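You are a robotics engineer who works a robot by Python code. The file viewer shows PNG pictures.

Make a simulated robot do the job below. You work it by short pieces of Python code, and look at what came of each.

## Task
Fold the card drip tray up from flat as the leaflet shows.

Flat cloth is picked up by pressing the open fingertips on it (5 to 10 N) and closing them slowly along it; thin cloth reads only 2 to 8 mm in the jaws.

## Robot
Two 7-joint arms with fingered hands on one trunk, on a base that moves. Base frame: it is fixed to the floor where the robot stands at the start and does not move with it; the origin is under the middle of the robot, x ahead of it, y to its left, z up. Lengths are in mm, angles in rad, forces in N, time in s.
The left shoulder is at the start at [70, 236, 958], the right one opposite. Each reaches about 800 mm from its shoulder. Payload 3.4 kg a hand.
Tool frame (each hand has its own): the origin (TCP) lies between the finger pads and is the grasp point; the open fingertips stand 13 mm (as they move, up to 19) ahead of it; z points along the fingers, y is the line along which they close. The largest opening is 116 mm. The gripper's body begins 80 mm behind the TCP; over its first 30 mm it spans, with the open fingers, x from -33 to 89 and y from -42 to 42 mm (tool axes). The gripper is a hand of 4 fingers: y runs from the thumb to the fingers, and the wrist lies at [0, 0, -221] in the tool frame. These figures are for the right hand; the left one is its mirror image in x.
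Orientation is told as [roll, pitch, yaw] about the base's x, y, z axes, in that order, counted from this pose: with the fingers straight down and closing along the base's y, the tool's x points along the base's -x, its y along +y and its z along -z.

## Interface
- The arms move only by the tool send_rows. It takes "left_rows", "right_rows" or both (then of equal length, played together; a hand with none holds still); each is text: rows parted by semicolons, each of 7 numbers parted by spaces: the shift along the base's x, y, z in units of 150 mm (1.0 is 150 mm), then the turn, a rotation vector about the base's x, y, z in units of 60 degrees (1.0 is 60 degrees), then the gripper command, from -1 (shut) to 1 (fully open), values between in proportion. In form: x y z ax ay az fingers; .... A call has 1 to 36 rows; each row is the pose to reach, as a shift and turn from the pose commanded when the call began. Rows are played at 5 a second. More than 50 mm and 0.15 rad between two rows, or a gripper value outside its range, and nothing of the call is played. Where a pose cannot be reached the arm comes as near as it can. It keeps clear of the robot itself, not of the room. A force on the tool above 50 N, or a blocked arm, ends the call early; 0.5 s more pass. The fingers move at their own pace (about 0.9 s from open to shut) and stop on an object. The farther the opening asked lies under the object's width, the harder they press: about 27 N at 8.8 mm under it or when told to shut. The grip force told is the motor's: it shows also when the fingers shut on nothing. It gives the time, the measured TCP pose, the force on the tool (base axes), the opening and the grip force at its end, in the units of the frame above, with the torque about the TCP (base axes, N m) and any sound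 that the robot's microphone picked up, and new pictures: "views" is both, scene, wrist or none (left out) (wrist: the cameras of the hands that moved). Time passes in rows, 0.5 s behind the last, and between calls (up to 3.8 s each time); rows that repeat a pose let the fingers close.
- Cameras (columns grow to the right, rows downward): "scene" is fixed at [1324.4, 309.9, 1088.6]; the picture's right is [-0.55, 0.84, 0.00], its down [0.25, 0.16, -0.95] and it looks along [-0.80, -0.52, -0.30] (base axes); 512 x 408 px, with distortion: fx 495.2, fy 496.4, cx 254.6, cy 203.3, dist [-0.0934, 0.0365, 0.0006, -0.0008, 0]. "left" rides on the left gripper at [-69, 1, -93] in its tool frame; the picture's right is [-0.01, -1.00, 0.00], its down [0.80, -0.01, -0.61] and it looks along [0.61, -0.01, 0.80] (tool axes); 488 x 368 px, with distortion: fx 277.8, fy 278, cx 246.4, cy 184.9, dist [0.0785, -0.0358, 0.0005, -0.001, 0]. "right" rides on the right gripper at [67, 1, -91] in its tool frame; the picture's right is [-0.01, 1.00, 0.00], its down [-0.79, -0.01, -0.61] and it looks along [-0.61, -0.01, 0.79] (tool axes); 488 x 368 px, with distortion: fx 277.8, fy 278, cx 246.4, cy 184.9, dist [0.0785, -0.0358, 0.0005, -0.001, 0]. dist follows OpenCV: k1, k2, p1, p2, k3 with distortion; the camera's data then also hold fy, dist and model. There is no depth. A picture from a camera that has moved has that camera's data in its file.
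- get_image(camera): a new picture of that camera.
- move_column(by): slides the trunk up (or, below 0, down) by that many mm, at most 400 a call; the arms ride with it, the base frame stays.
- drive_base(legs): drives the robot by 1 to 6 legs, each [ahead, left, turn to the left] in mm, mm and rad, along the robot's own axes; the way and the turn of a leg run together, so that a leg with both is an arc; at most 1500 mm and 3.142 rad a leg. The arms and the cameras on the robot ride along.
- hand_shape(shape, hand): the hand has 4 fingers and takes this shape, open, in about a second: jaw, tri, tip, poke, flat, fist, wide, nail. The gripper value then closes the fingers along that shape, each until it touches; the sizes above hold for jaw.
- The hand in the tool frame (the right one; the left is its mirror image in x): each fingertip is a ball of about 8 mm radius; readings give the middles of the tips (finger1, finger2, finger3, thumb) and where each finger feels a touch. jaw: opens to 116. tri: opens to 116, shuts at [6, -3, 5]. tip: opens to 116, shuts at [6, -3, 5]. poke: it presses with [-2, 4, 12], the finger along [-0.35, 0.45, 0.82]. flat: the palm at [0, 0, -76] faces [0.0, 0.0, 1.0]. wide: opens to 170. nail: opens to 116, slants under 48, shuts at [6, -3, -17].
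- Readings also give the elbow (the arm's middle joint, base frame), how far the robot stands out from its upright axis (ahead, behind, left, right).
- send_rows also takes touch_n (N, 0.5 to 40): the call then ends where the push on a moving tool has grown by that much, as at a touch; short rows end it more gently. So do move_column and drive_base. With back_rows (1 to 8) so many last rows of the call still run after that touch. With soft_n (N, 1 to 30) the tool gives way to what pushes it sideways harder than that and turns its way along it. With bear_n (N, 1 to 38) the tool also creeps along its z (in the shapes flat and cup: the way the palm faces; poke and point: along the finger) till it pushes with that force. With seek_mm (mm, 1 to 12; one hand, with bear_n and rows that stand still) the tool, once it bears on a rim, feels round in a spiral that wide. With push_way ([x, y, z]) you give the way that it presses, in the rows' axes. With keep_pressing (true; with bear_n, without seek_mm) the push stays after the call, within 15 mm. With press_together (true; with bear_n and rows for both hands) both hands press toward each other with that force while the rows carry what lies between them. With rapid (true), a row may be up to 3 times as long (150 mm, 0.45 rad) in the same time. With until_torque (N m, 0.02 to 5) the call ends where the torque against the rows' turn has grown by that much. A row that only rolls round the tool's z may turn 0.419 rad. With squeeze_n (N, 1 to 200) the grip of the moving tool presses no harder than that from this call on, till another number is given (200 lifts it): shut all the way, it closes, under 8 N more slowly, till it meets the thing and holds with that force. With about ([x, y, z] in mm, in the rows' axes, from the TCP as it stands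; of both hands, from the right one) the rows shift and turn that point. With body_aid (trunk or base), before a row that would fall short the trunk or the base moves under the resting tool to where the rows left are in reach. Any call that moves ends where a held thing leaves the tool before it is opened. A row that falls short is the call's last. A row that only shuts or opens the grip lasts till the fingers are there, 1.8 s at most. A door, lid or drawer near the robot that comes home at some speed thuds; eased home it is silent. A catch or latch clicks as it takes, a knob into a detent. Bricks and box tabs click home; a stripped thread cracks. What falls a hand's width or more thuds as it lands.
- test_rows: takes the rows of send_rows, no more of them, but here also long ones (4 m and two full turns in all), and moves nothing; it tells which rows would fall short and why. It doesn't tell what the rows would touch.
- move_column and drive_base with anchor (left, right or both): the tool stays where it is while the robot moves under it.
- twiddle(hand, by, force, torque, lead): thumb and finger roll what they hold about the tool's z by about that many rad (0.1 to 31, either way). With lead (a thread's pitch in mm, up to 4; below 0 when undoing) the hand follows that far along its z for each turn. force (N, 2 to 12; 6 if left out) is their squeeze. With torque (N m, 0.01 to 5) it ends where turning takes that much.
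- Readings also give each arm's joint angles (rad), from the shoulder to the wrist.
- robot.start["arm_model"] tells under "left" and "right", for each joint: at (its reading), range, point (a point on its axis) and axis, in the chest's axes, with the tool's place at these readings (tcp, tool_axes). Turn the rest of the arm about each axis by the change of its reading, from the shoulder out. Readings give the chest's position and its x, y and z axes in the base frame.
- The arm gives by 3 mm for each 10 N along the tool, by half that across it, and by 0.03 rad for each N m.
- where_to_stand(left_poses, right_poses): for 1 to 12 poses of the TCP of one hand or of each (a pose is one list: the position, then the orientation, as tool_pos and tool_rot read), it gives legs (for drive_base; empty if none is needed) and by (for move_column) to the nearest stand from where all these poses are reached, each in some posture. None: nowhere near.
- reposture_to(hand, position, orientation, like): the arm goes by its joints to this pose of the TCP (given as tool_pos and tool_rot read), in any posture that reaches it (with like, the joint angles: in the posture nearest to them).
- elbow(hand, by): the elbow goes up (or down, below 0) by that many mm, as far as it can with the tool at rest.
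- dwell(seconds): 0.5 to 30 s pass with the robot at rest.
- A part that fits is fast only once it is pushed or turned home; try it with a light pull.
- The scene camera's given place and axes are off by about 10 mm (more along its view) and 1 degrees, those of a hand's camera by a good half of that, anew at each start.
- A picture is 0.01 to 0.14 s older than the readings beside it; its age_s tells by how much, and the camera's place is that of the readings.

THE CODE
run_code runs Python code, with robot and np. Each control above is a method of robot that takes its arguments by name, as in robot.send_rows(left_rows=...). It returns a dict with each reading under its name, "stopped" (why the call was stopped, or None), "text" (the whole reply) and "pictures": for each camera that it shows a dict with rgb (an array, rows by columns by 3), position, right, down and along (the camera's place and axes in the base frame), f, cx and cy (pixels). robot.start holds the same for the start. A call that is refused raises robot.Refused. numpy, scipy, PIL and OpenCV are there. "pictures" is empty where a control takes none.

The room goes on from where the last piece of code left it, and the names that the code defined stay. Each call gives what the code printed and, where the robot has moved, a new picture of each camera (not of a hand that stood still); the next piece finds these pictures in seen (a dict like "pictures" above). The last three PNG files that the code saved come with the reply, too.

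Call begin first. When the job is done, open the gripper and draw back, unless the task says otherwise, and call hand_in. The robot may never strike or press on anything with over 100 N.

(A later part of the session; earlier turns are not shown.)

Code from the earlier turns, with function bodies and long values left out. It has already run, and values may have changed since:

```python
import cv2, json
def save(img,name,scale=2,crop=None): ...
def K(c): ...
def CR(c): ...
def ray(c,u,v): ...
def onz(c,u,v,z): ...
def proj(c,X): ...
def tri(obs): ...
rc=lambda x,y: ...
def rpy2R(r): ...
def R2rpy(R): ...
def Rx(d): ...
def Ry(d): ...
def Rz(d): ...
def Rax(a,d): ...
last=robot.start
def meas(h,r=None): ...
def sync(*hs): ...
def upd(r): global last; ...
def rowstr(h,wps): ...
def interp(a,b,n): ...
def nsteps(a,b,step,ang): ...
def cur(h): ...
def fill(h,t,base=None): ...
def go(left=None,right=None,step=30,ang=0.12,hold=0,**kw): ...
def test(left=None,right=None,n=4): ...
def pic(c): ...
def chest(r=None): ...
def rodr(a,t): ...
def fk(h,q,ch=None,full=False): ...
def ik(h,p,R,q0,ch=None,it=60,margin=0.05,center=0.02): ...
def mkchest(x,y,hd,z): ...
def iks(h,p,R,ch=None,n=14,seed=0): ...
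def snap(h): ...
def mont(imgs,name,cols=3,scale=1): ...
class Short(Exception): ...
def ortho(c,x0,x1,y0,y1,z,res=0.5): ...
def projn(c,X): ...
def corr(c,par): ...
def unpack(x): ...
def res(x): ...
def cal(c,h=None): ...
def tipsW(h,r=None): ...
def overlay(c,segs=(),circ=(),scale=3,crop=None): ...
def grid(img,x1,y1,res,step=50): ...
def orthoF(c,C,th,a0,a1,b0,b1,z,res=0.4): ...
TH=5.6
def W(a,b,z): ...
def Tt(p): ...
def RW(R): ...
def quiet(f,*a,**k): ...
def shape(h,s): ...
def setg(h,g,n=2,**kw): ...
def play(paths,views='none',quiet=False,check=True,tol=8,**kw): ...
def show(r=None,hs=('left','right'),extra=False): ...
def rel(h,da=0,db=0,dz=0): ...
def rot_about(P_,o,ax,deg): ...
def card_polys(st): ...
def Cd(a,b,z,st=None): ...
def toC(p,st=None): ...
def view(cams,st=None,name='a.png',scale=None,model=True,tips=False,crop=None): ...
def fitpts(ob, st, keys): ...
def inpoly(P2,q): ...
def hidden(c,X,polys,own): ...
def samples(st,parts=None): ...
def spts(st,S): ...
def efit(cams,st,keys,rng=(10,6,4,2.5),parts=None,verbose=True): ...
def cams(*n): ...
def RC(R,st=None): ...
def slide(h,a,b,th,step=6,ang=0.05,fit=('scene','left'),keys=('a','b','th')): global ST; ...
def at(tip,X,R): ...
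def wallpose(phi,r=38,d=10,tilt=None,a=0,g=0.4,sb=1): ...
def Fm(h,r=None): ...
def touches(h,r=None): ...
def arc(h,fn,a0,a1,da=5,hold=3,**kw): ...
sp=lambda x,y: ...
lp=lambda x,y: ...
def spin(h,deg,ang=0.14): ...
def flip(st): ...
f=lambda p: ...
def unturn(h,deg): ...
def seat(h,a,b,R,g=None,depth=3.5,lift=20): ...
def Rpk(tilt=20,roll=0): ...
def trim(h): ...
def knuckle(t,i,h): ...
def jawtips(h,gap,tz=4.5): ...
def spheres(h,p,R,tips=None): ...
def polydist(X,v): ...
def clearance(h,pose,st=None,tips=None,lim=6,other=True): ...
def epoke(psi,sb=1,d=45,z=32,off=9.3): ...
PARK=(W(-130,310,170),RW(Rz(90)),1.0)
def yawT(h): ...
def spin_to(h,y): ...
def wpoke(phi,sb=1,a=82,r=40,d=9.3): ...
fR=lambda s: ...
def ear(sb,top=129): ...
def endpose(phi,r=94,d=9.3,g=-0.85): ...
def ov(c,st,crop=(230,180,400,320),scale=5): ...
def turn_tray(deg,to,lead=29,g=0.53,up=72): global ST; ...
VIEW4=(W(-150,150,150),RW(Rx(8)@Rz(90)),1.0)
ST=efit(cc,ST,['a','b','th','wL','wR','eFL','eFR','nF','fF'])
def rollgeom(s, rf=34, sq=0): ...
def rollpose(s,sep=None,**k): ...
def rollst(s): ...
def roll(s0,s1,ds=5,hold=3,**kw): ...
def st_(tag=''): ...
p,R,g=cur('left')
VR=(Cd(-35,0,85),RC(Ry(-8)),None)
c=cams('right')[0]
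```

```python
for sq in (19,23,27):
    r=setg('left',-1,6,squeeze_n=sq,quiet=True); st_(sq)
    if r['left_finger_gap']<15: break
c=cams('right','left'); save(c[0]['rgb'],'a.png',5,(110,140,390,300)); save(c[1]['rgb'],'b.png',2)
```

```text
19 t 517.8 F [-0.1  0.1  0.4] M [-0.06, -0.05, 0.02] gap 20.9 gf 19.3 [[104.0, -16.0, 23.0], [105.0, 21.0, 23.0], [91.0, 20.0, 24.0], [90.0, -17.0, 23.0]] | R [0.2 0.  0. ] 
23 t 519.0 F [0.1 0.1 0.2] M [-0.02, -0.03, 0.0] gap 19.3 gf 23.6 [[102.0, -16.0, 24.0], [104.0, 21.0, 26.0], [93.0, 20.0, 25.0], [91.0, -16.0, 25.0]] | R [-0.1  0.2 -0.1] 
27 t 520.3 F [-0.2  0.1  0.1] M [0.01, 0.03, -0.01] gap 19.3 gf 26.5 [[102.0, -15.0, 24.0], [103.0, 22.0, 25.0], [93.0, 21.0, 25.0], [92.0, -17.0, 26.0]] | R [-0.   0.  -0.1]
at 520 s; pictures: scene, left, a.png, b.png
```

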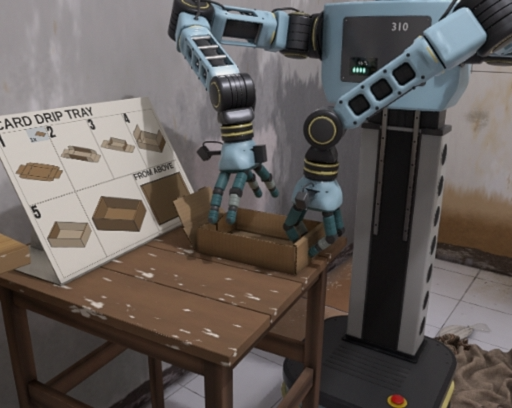

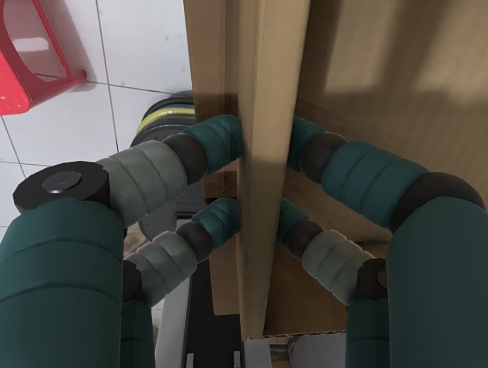

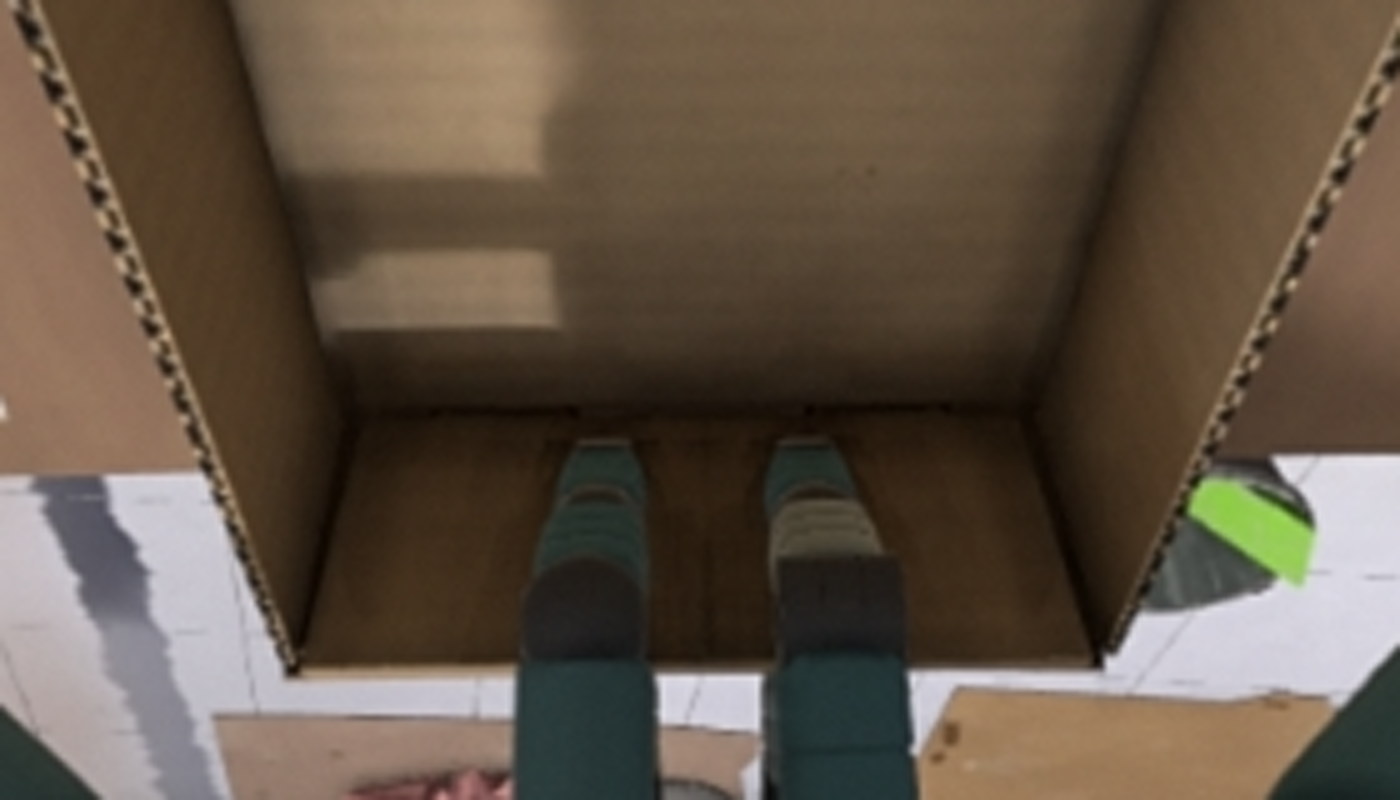

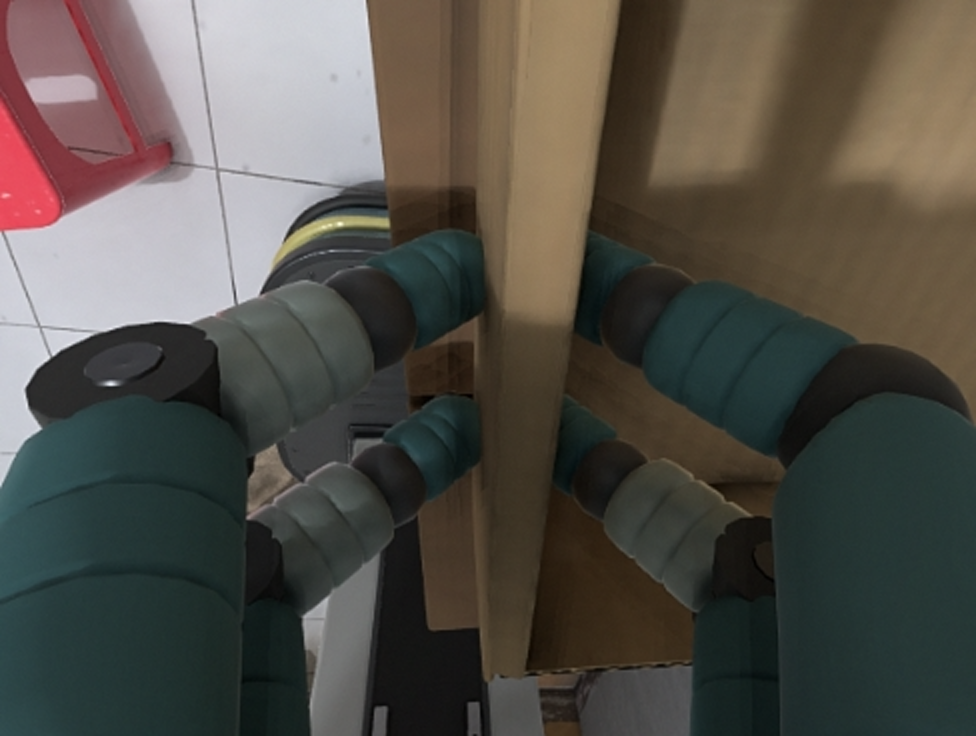

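```python
print(last['text'])
LOG=[]
_upd=upd
def upd(r):
    global last
    last=r; LOG.append(r['text']); return r
c0=cams('right')[0]
r=setg('left',-0.35,5,quiet=True); st_()
c=cams('right','left'); 
mont([cv2.resize(x['rgb'][180:290,140:360],None,fx=6,fy=6,interpolation=cv2.INTER_CUBIC) for x in (c0,c[0])],'a.png',1); save(c[1]['rgb'],'b.png',2)
```

```text
time_s: 520.3
left_tool_pos: [572.4, -65.8, 745.0]
left_tool_rot: [-0.069, 0.002, 0.103]
left_contact_force: [0.1, 0.5, -0.1]
left_mean force: [-0.24, 0.04, 0.07]
left_wrist_torque: [0.01, 0.03, -0.01]
left_finger_gap: 19.3
left_grip_force: 26.5
left_shape: jaw
left_fingertips: [[-19.2, 8.1, -0.3], [19.3, 6.9, -0.2], [19.3, -10.8, 0.8], [-19.1, -11.8, 1.6]]
left_touch: [[-17.7, 3.1, 1.1], [19.7, 3.9, 0.3], [18.4, -6.4, 1.2], [-19.0, -7.4, 0.0]]
left_joint angles: [1.724, 0.126, -2.257, 1.552, -1.351, 0.848, -0.175]
left_elbow: [475.9, 176.6, 1150.3]
right_tool_pos: [589.1, -197.4, 795.7]
right_tool_rot: [0.0, -0.139, 1.672]
right_contact_force: [0.0, -0.4, -0.6]
right_mean force: [-0.03, 0.01, -0.13]
right_wrist_torque: [0.0, 0.0, 0.0]
right_finger_gap: 161.6
right_grip_force: 0.0
right_shape: wide
right_fingertips: [[18.7, 87.9, -9.8], [-18.6, 90.2, -10.1], [-19.1, -90.2, -10.0], [18.9, -89.1, -9.4]]
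right_joint angles: [1.759, 0.648, -2.136, 1.777, -1.414, 0.988, 0.922]
right_elbow: [435.4, -453.0, 1152.5]
left joints allow a turn about the tool's z of: [2.793, -3.316]
trunk travel left (down, up): [-632.0, 308.0]
robot x, y, heading: [134.1, -71.3, 0.005]
stands out: [560.0, 263.0, 316.0, 458.0]
chest position: [136.2, -72.3, 1123.5]
chest axes: [[1.0, -0.0002, -0.0032], [0.0002, 1.0, 0.0007], [0.0032, -0.0007, 1.0]]
   > heard: click, click
 t 522.3 F [-0.1  0.  -0.1] M [0.01, -0.02, 0.0] gap 38.0 gf 0.0 [] | R [-0.   0.1 -0. ]
at 522 s; pictures: scene, left, a.png, b.png
```

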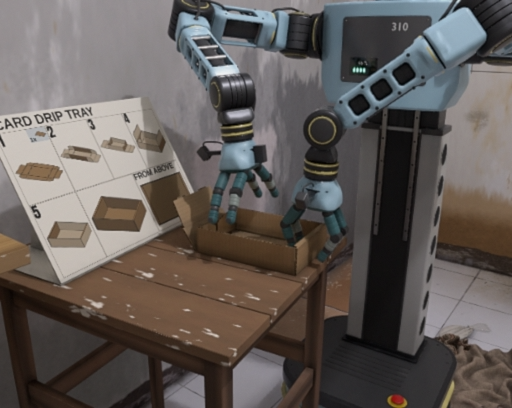

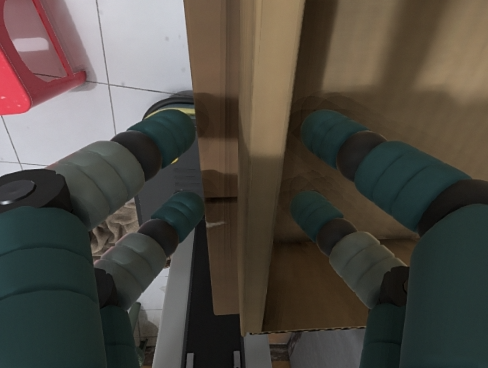

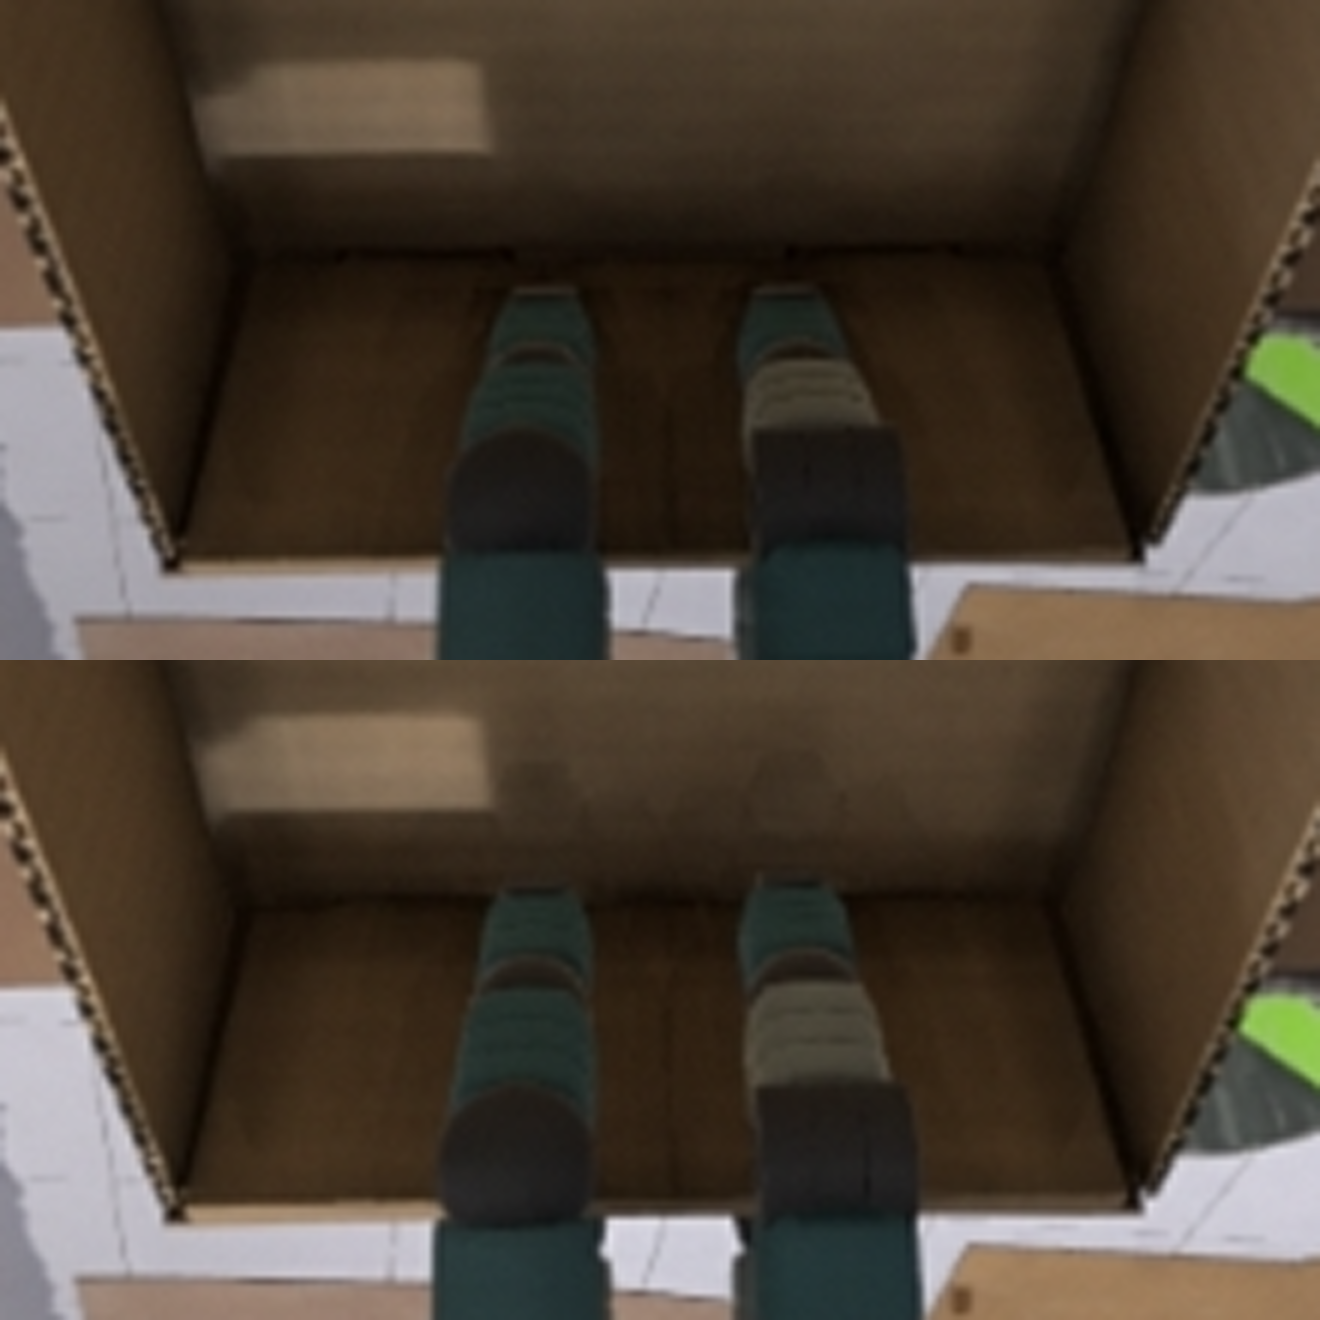

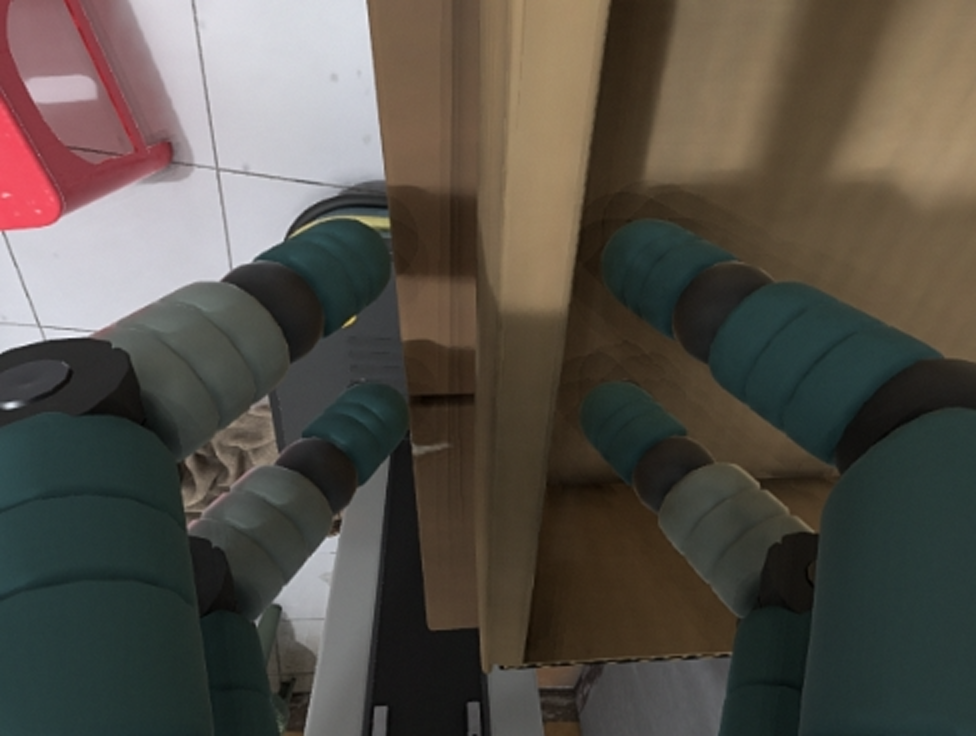

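```python
sync('left')
quiet(go,left=(rel('left',dz=60),None),step=10)
quiet(go,left=(rel('left',db=100,dz=40),None))
quiet(go,left=PARK,hold=1)
cc=cams('scene','left','right')
ST=efit(cc,dict(ST,nF=90,sF=90,fF=90),['a','b','th','wL','wR','nF','nN','fN'])
view([cc[0],cc[2]]); save(cc[2]['rgb'],'b.png',6,(140,180,360,290))
```

```text
fit n 483 med 0.34 {'a': -153.1, 'b': 31.9, 'th': 89.1, 'wR': 88.4, 'wL': 87.0, 'eFL': 91.2, 'eFR': 86.9, 'eNL': 87.0, 'eNR': 91.4, 'nN': 58.4, 'sN': 4, 'fN': -2.1, 'nF': 87.9, 'sF': 90, 'fF': 90}
at 529 s; pictures: scene, left, a.png, b.png
```

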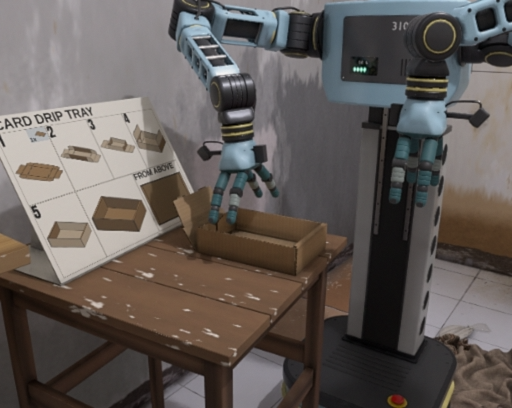

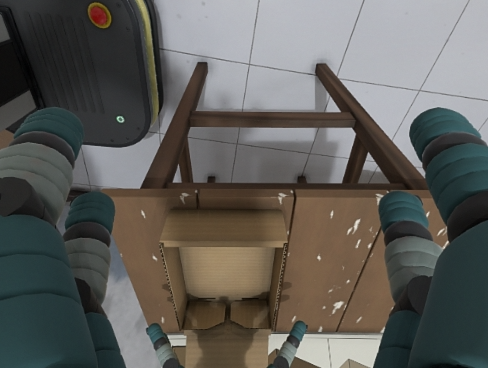

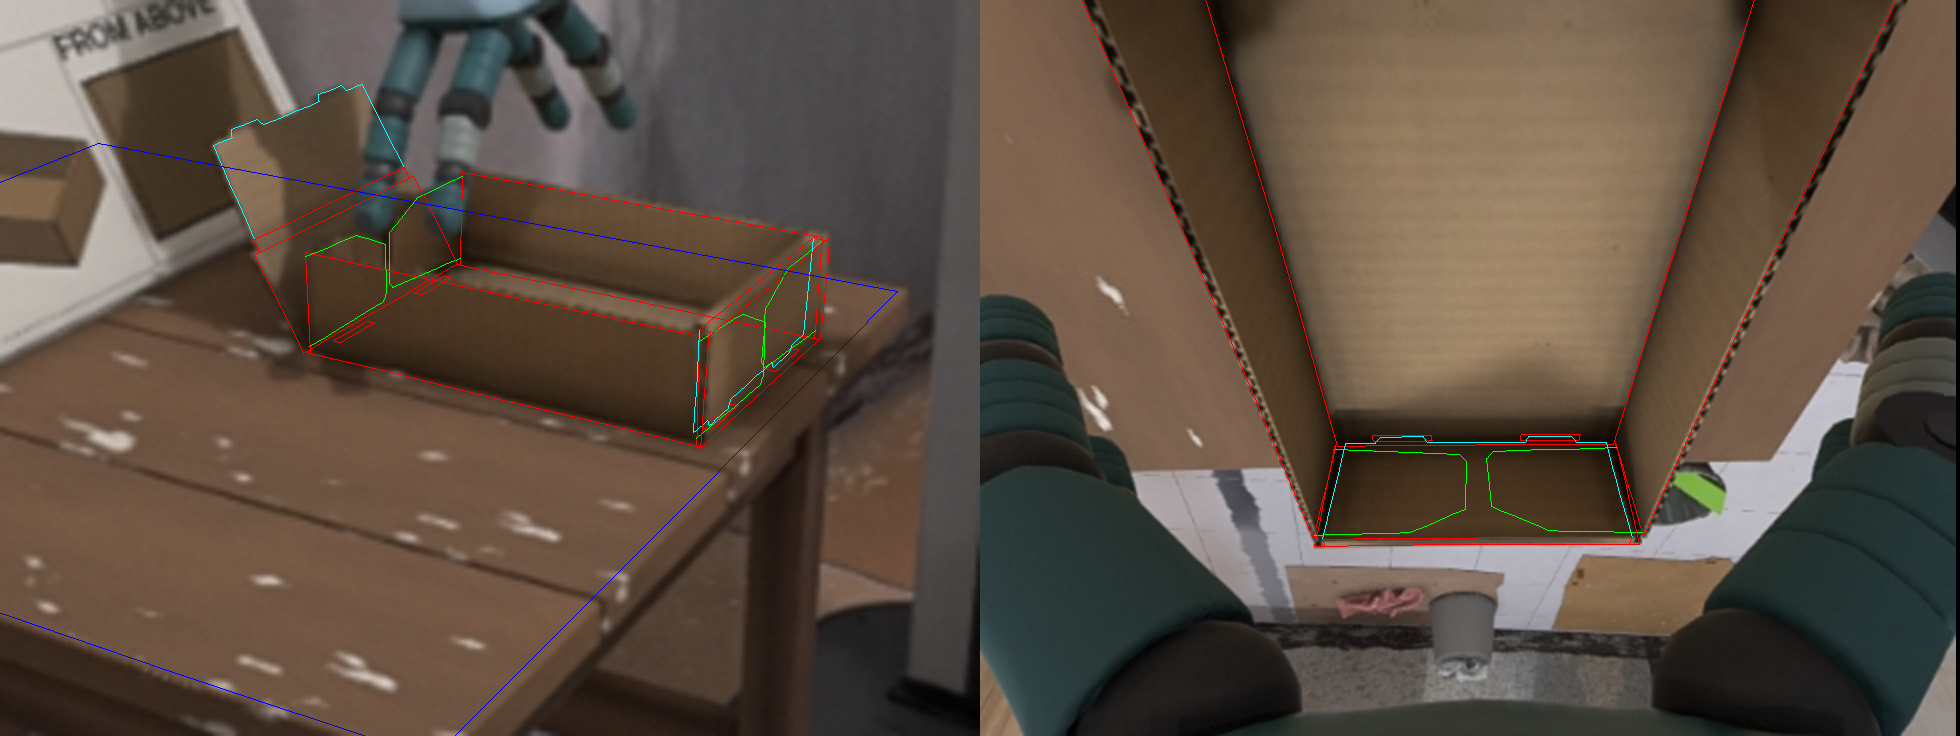

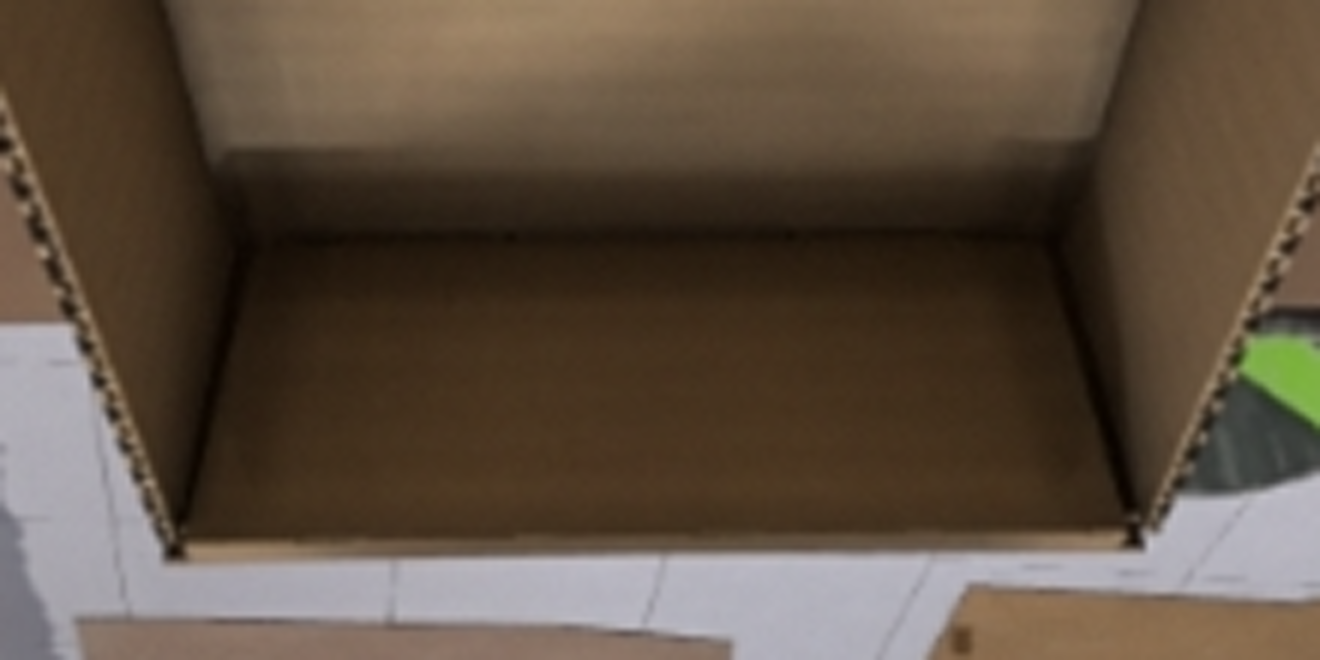

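```python
ST.update(nF=90,fN=0,sN=2)
quiet(go,right=(Cd(-10,0,78),RC(np.eye(3)),0.53),hold=2)
turn_tray(181,(-152,28))
cc=cams('scene','left'); ST=efit(cc,ST,['a','b','th','wL','wR','nF','fF']); view(cc)
```

```text
pre {'tip0-base': 1.6, 'tip2-base': 2.5}
seated F [-0.1  0.1 -0. ] []
t 544.4 stopped: None
  right T [-146.2   56.9   11.6] [-0.004, 0.001, 2.302] F [-0.  -0.4  0.2] M [0.04, 0.02, -0.02] gap 132.0 gf 0.0
fit n 308 med 0.31 {'a': -142.8, 'b': 55.2, 'th': 180.0, 'wR': 88.4, 'wL': 87.0, 'eFL': 91.2, 'eFR': 86.9, 'eNL': 87.0, 'eNR': 91.4, 'nN': 58.4, 'sN': 2, 'fN': 0, 'nF': 90, 'sF': 90, 'fF': 90}
[ 2.2  -2.8  13.35]
t 549.7 stopped: None
  right T [-154.1   25.9   11.1] [-0.006, -0.005, -2.406] F [ 0.  -0.1 -0.1] M [-0.01, -0.03, 0.02] gap 132.0 gf 0.1
fit n 312 med 0.39 {'a': -151.0, 'b': 28.3, 'th': 269.7, 'wR': 88.4, 'wL': 87.0, 'eFL': 91.2, 'eFR': 86.9, 'eNL': 87.0, 'eNR': 91.4, 'nN': 58.4, 'sN': 2, 'fN': 0, 'nF': 90, 'sF': 90, 'fF': 90}
[[-49.62 -55.4   10.44]
 [-72.61 -25.41  12.52]
 [ 44.33  62.85  12.4 ]
 [ 67.11  31.93  12.71]]
fit n 326 med 0.23 {'a': -153.3, 'b': 31.1, 'th': 89.9, 'wL': 90.6, 'wR': 83.6, 'eNR': 91.2, 'eNL': 86.9, 'eFR': 87.0, 'eFL': 91.4, 'nF': 56.3, 'sF': 2, 'fF': 8.2, 'nN': 90, 'sN': 90, 'fN': 90}
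at 551 s; pictures: scene, right, a.png
```

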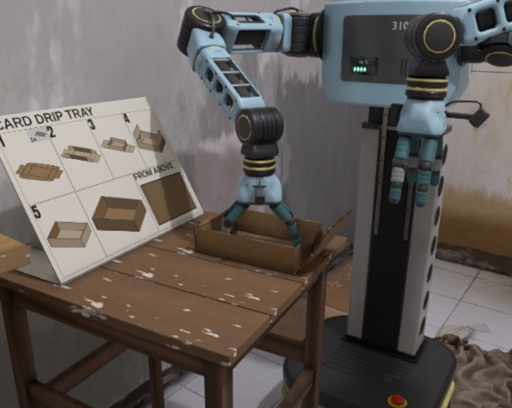

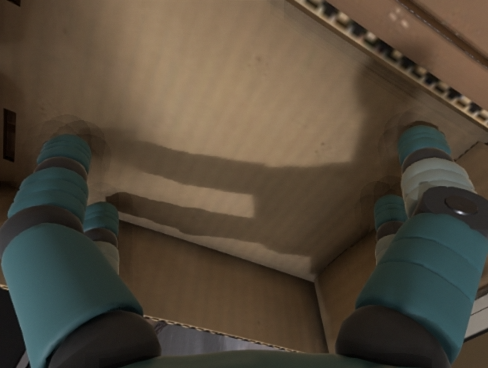

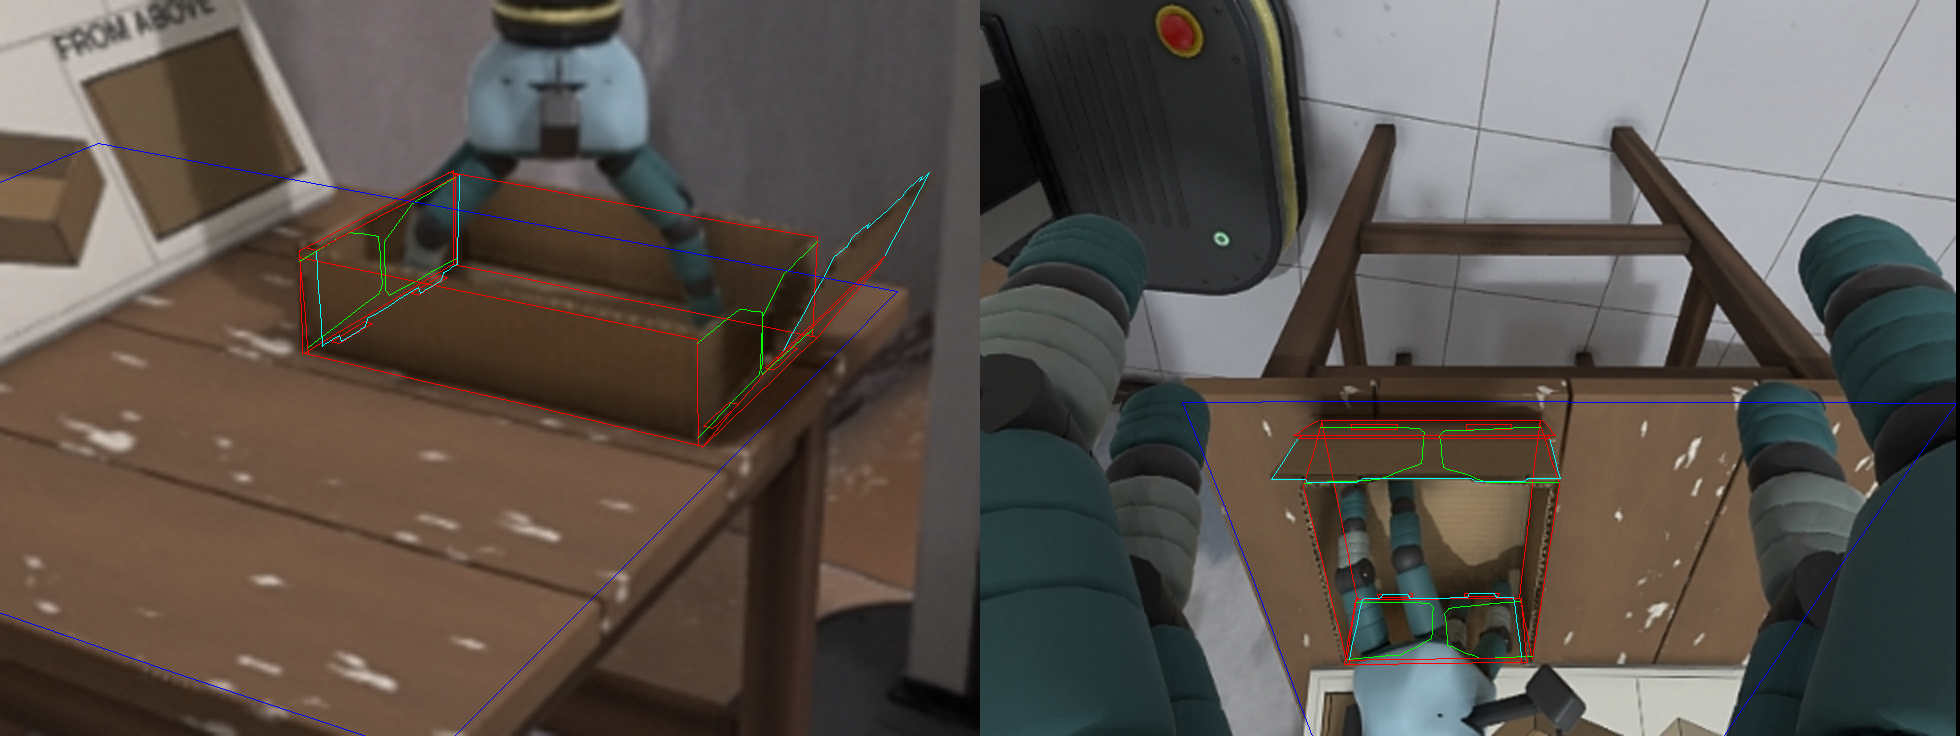

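```python
ST.update(wR=88,wL=88)
quiet(go,right=(Cd(0,0,28),RC(Rz(90)),-0.2),hold=3)
quiet(go,right=(None,None,-0.65),hold=4)
trim('right')
print(clearance('right',(Cd(-28,0,15),RC(Rz(90))),dict(ST,nF=90,sF=90,fF=0),lim=12),last['right_finger_gap'],last['right_fingertips'])
quiet(go,right=(Cd(-28,0,28),None),hold=1)
r=go(right=(Cd(-28,0,8),None),step=2,touch_n=3)
```

```text
{'tip0-base': 0.1, 'tip1-base': 0.1, 'tip3-base': 2.0, 'tip0-table': 2.6, 'tip1-table': 2.6, 'tip2-base': 2.8, 'tip3-table': 4.4, 'tip2-table': 5.2, 'dist0-base': 6.7, 'dist1-base': 6.8, 'dist3-base': 8.4, 'prox1-fN': 8.6, 'prox1-sN': 8.6, 'prox0-fN': 9.0, 'prox0-sN': 9.0, 'dist2-base': 9.1, 'dist0-table': 9.2, 'dist1-table': 9.2, 'dist3-table': 10.8, 'prox2-fF': 11.3, 'dist2-table': 11.5, 'prox3-fF': 11.9} 30.7 [[18.3, 23.1, 5.6], [-18.8, 23.7, 5.6], [-18.9, -22.9, 3.0], [19.2, -23.0, 3.8]]
   > stopped in row 9 (right hand): the force on the tool changed by as much as was asked; the commanded pose now lies on the row's line, as far along as the tool got
t 558.5 stopped: stopped in row 9 (right hand): the force on the tool changed by as much as was asked; the commanded pose now lies on the row's line, as far along as the tool got
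  right T [-153.3    2.1   14.2] [0.0, 0.002, -3.048] F [ 0.6  0.3 -0.3] M [0.0, 0.02, 0.0] gap 30.8 gf 0.1
at 559 s; pictures: scene, right
```

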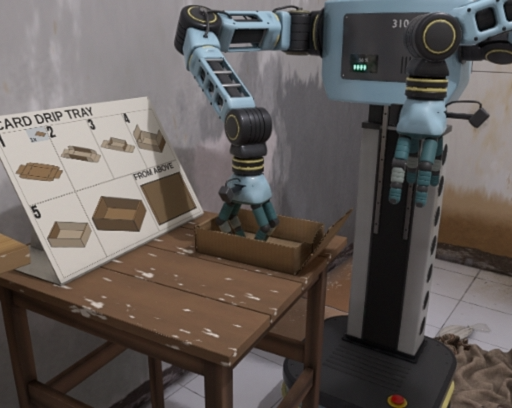

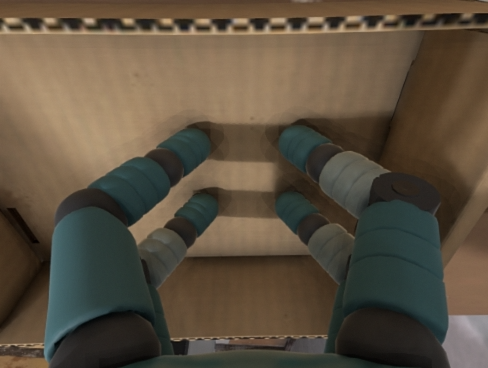

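```python
go(right=(rel('right',dz=-3.3),None),step=1.5,hold=3)
quiet(go,left=VIEW4,hold=2)
cc=cams('scene','left'); ST=efit(cc,ST,['a','b','th','wL','wR','eFL','eFR','nF','fF']); view(cc)
```

```text
t 560.3 stopped: None
  right T [-153.4    2.8   14.8] [0.0, 0.002, -3.047] F [ 0.9 -1.6  6.7] M [-0.04, 0.12, 0.04] gap 31.2 gf 0.0 right_touch:[[17.5, 25.7, 14.2], [-20.0, 24.5, 13.3], [-19.5, -24.0, 13.9], None]
fit n 372 med 0.44 {'a': -154.9, 'b': 31.7, 'th': 89.5, 'wL': 88.5, 'wR': 89.0, 'eNR': 91.2, 'eNL': 86.9, 'eFR': 89.7, 'eFL': 94.8, 'nF': 64.0, 'sF': 2, 'fF': -11.3, 'nN': 90, 'sN': 90, 'fN': 90}
at 562 s; pictures: scene, left, a.png
```

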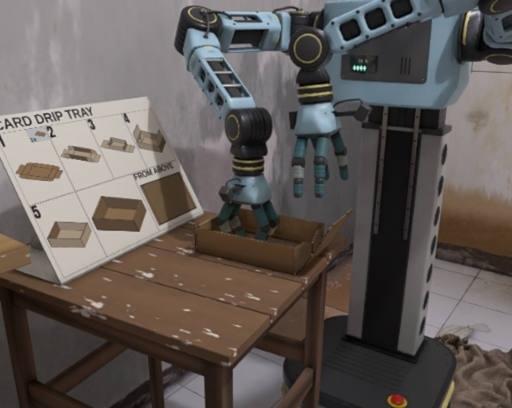

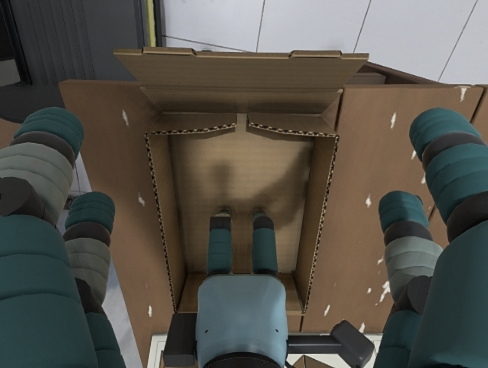

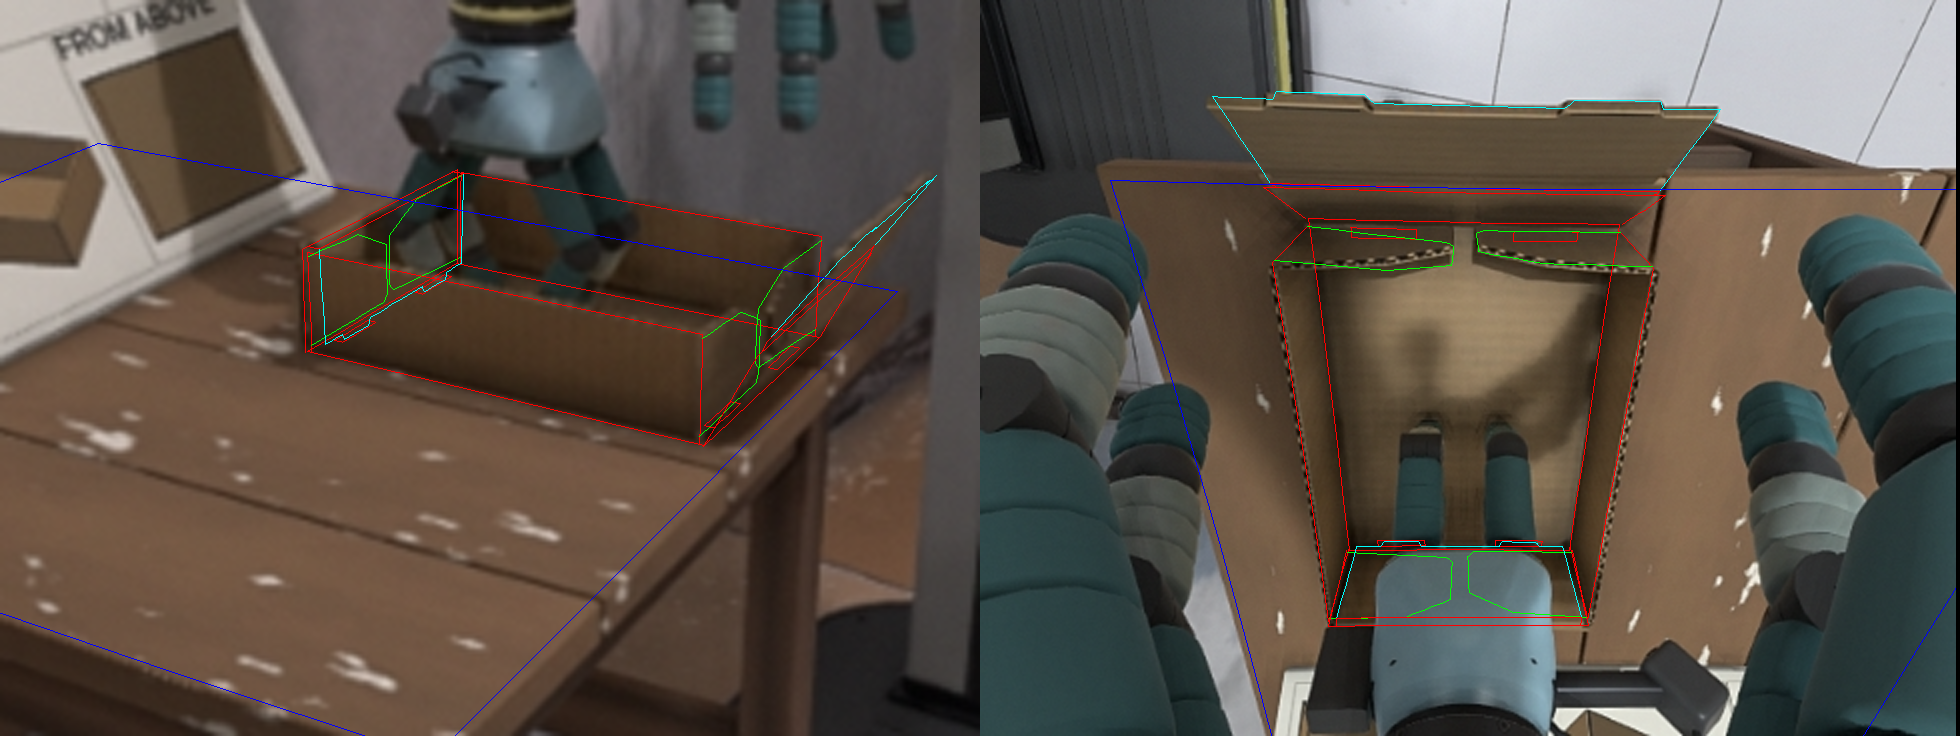

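```python
ST.update(a=-154,b=30,th=89.7,eFL=85,eFR=85,nF=58,sF=2,fF=0)
go(right=(rel('right',dz=-1.2),None),hold=2,quiet=True)
p,R,g=rollpose(-45)
print(clearance('left',(p,R),None,jawtips('left',40,4),lim=12))
quiet(go,left=(W(-150,270,160),None))
quiet(go,left=(p+Rz(TH)@np.array([0,40,40]),R,g))
quiet(go,left=(p,R,g),step=12,hold=2);print(trim('left'))
for s0,s1 in [(-45,-15),(-15,0),(0,30),(30,60),(60,85)]:
    r=roll(s0,s1,ds=4 if s0<0 else 6,squeeze_n=15)
    if np.linalg.norm(Fm('left'))>10 or r['stopped']: break
cc=cams('scene','left'); s2=efit(cc,rollst(s1),['a','b','th','sF']); view(cc,s2,crop=(150,135,395,319),tips=True); print(toC(tipsW('left'),s2).round(1))
```

```text
{}
1.9
-15: t 573.7 F [-0.   0.3 -0.1] gap 39.8 gf 0.0 [] | R [-0.8 -2.2 11.3] 
0: t 575.2 F [-0.3  0.9 -0.2] gap 39.9 gf 0.0 [None, None, [105.0, 21.0, 87.0], None] | R [-1.  -1.9 10.8] 
30: t 577.4 F [-0.2  2.9  0.6] gap 39.6 gf 0.1 [None, None, [81.0, 21.0, 88.0], [81.0, -15.0, 87.0]] | R [-0.7 -1.1 10.8] 
60: t 579.2 F [0.2 2.2 1.8] gap 39.6 gf 0.1 [None, None, [65.0, 20.0, 75.0], [64.0, -17.0, 76.0]] | R [ 0.4 -0.6 10. ] 
85: t 581.2 F [ 0.5 -0.1  2. ] gap 41.4 gf 0.2 [None, None, [53.0, 19.0, 59.0], None] | R [-0.1  0.3 11. ] 
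fit n 171 med 0.33 {'a': -156.6, 'b': 32.2, 'th': 89.2, 'wL': 88.5, 'wR': 89.0, 'eNR': 91.2, 'eNL': 86.9, 'eFR': 85, 'eFL': 85, 'nF': 90, 'sF': 79.3, 'fF': 0, 'nN': 90, 'sN': 90, 'fN': 90}
[[109.8 -21.1  47.5]
 [110.4  16.5  46.2]
 [ 57.3  16.6  66.5]
 [ 57.6 -21.1  67.2]]
at 581 s; pictures: scene, left, a.png
```

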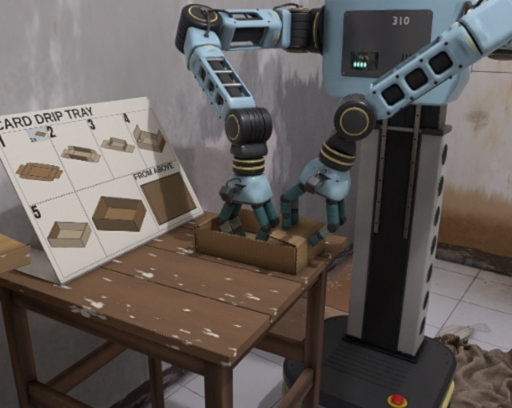

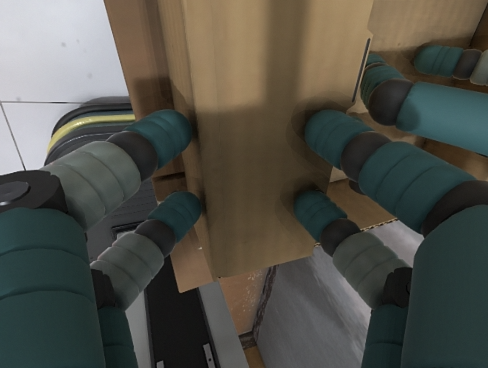

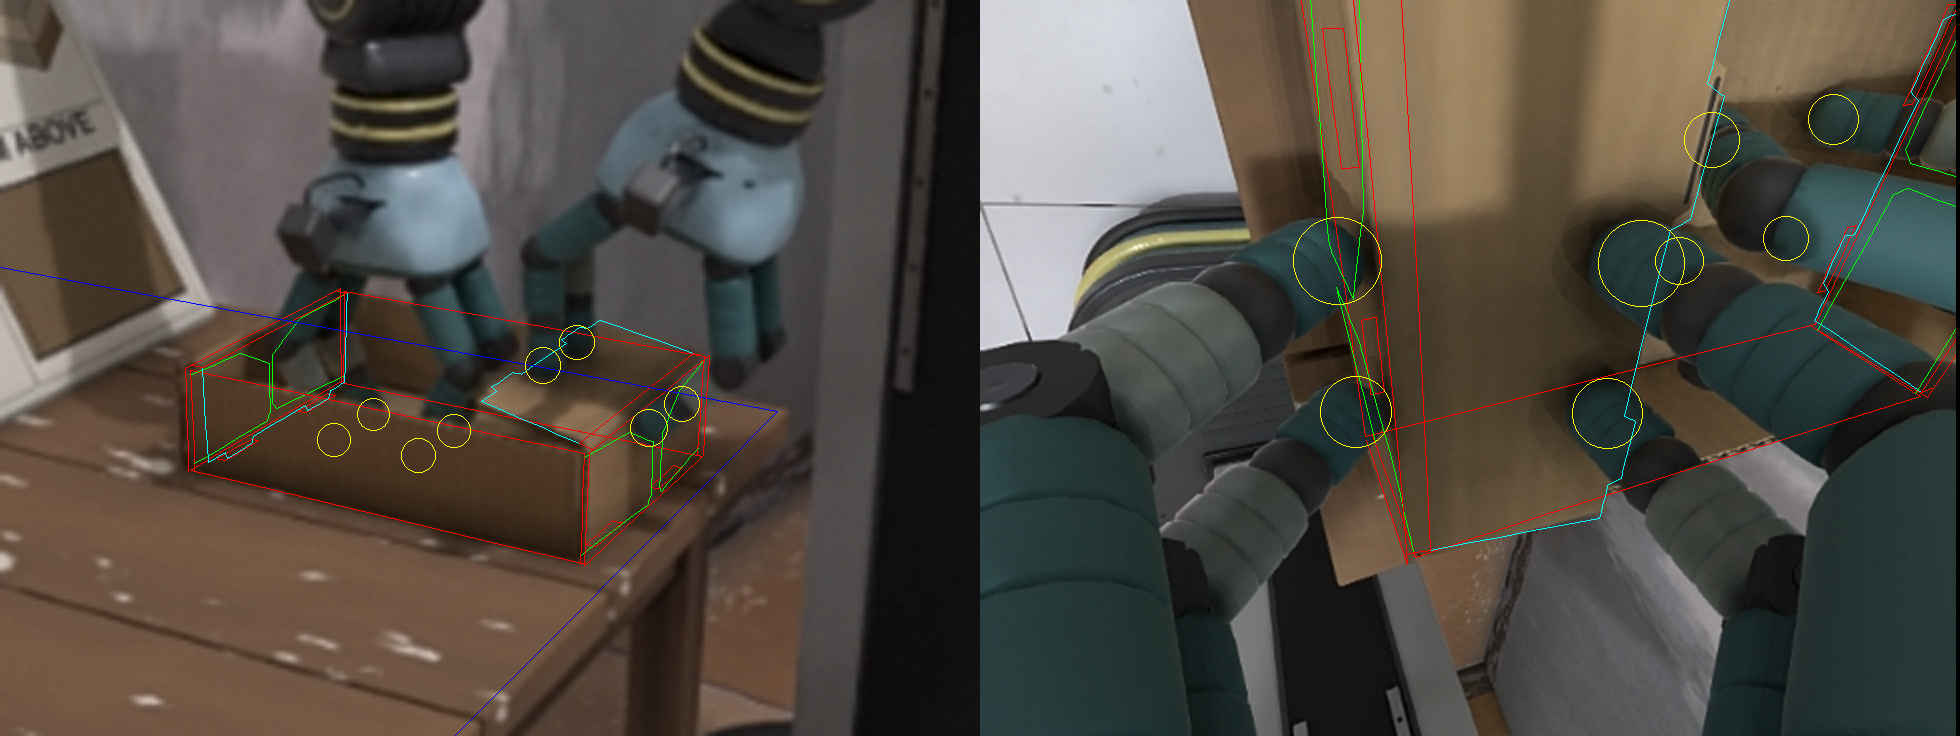

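```python
ST.update(b=33.7,a=-155)
go(right=(rel('right',dz=3),None),hold=2,quiet=True); st_()
for s0,s1 in [(85,100),(100,118),(118,136),(136,150)]:
    r=roll(s0,s1,ds=5,squeeze_n=15)
    if np.linalg.norm(Fm('left'))>10 or r['stopped']: break
cc=cams('scene','left'); view(cc,rollst(s1),crop=(150,135,395,319),tips=True)
```

```text
t 581.9 F [ 0.3 -0.3  1.8] M [-0.1, 0.05, 0.02] gap 41.1 gf 0.2 [None, None, [51.0, 18.0, 59.0], None] | R [-0.6  0.3  5.2] 
100: t 583.7 F [ 0.2 -0.9  1.7] gap 41.1 gf 0.1 [None, None, [56.0, 17.0, 51.0], None] | R [-0.2  0.4  3.4] 
   > stopped in row 7 (left hand): the held thing left the tool; the commanded pose is now the measured one
118: t 585.6 F [0.2 1.3 5. ] gap 37.4 gf 0.2 [None, None, None, [61.0, -21.0, 43.0]] | R [ 0.4 -0.9  3.3] stopped in row 7 (left hand): the held thing left the tool; the commanded pose is now the measured one
at 586 s; pictures: scene, left, a.png
```

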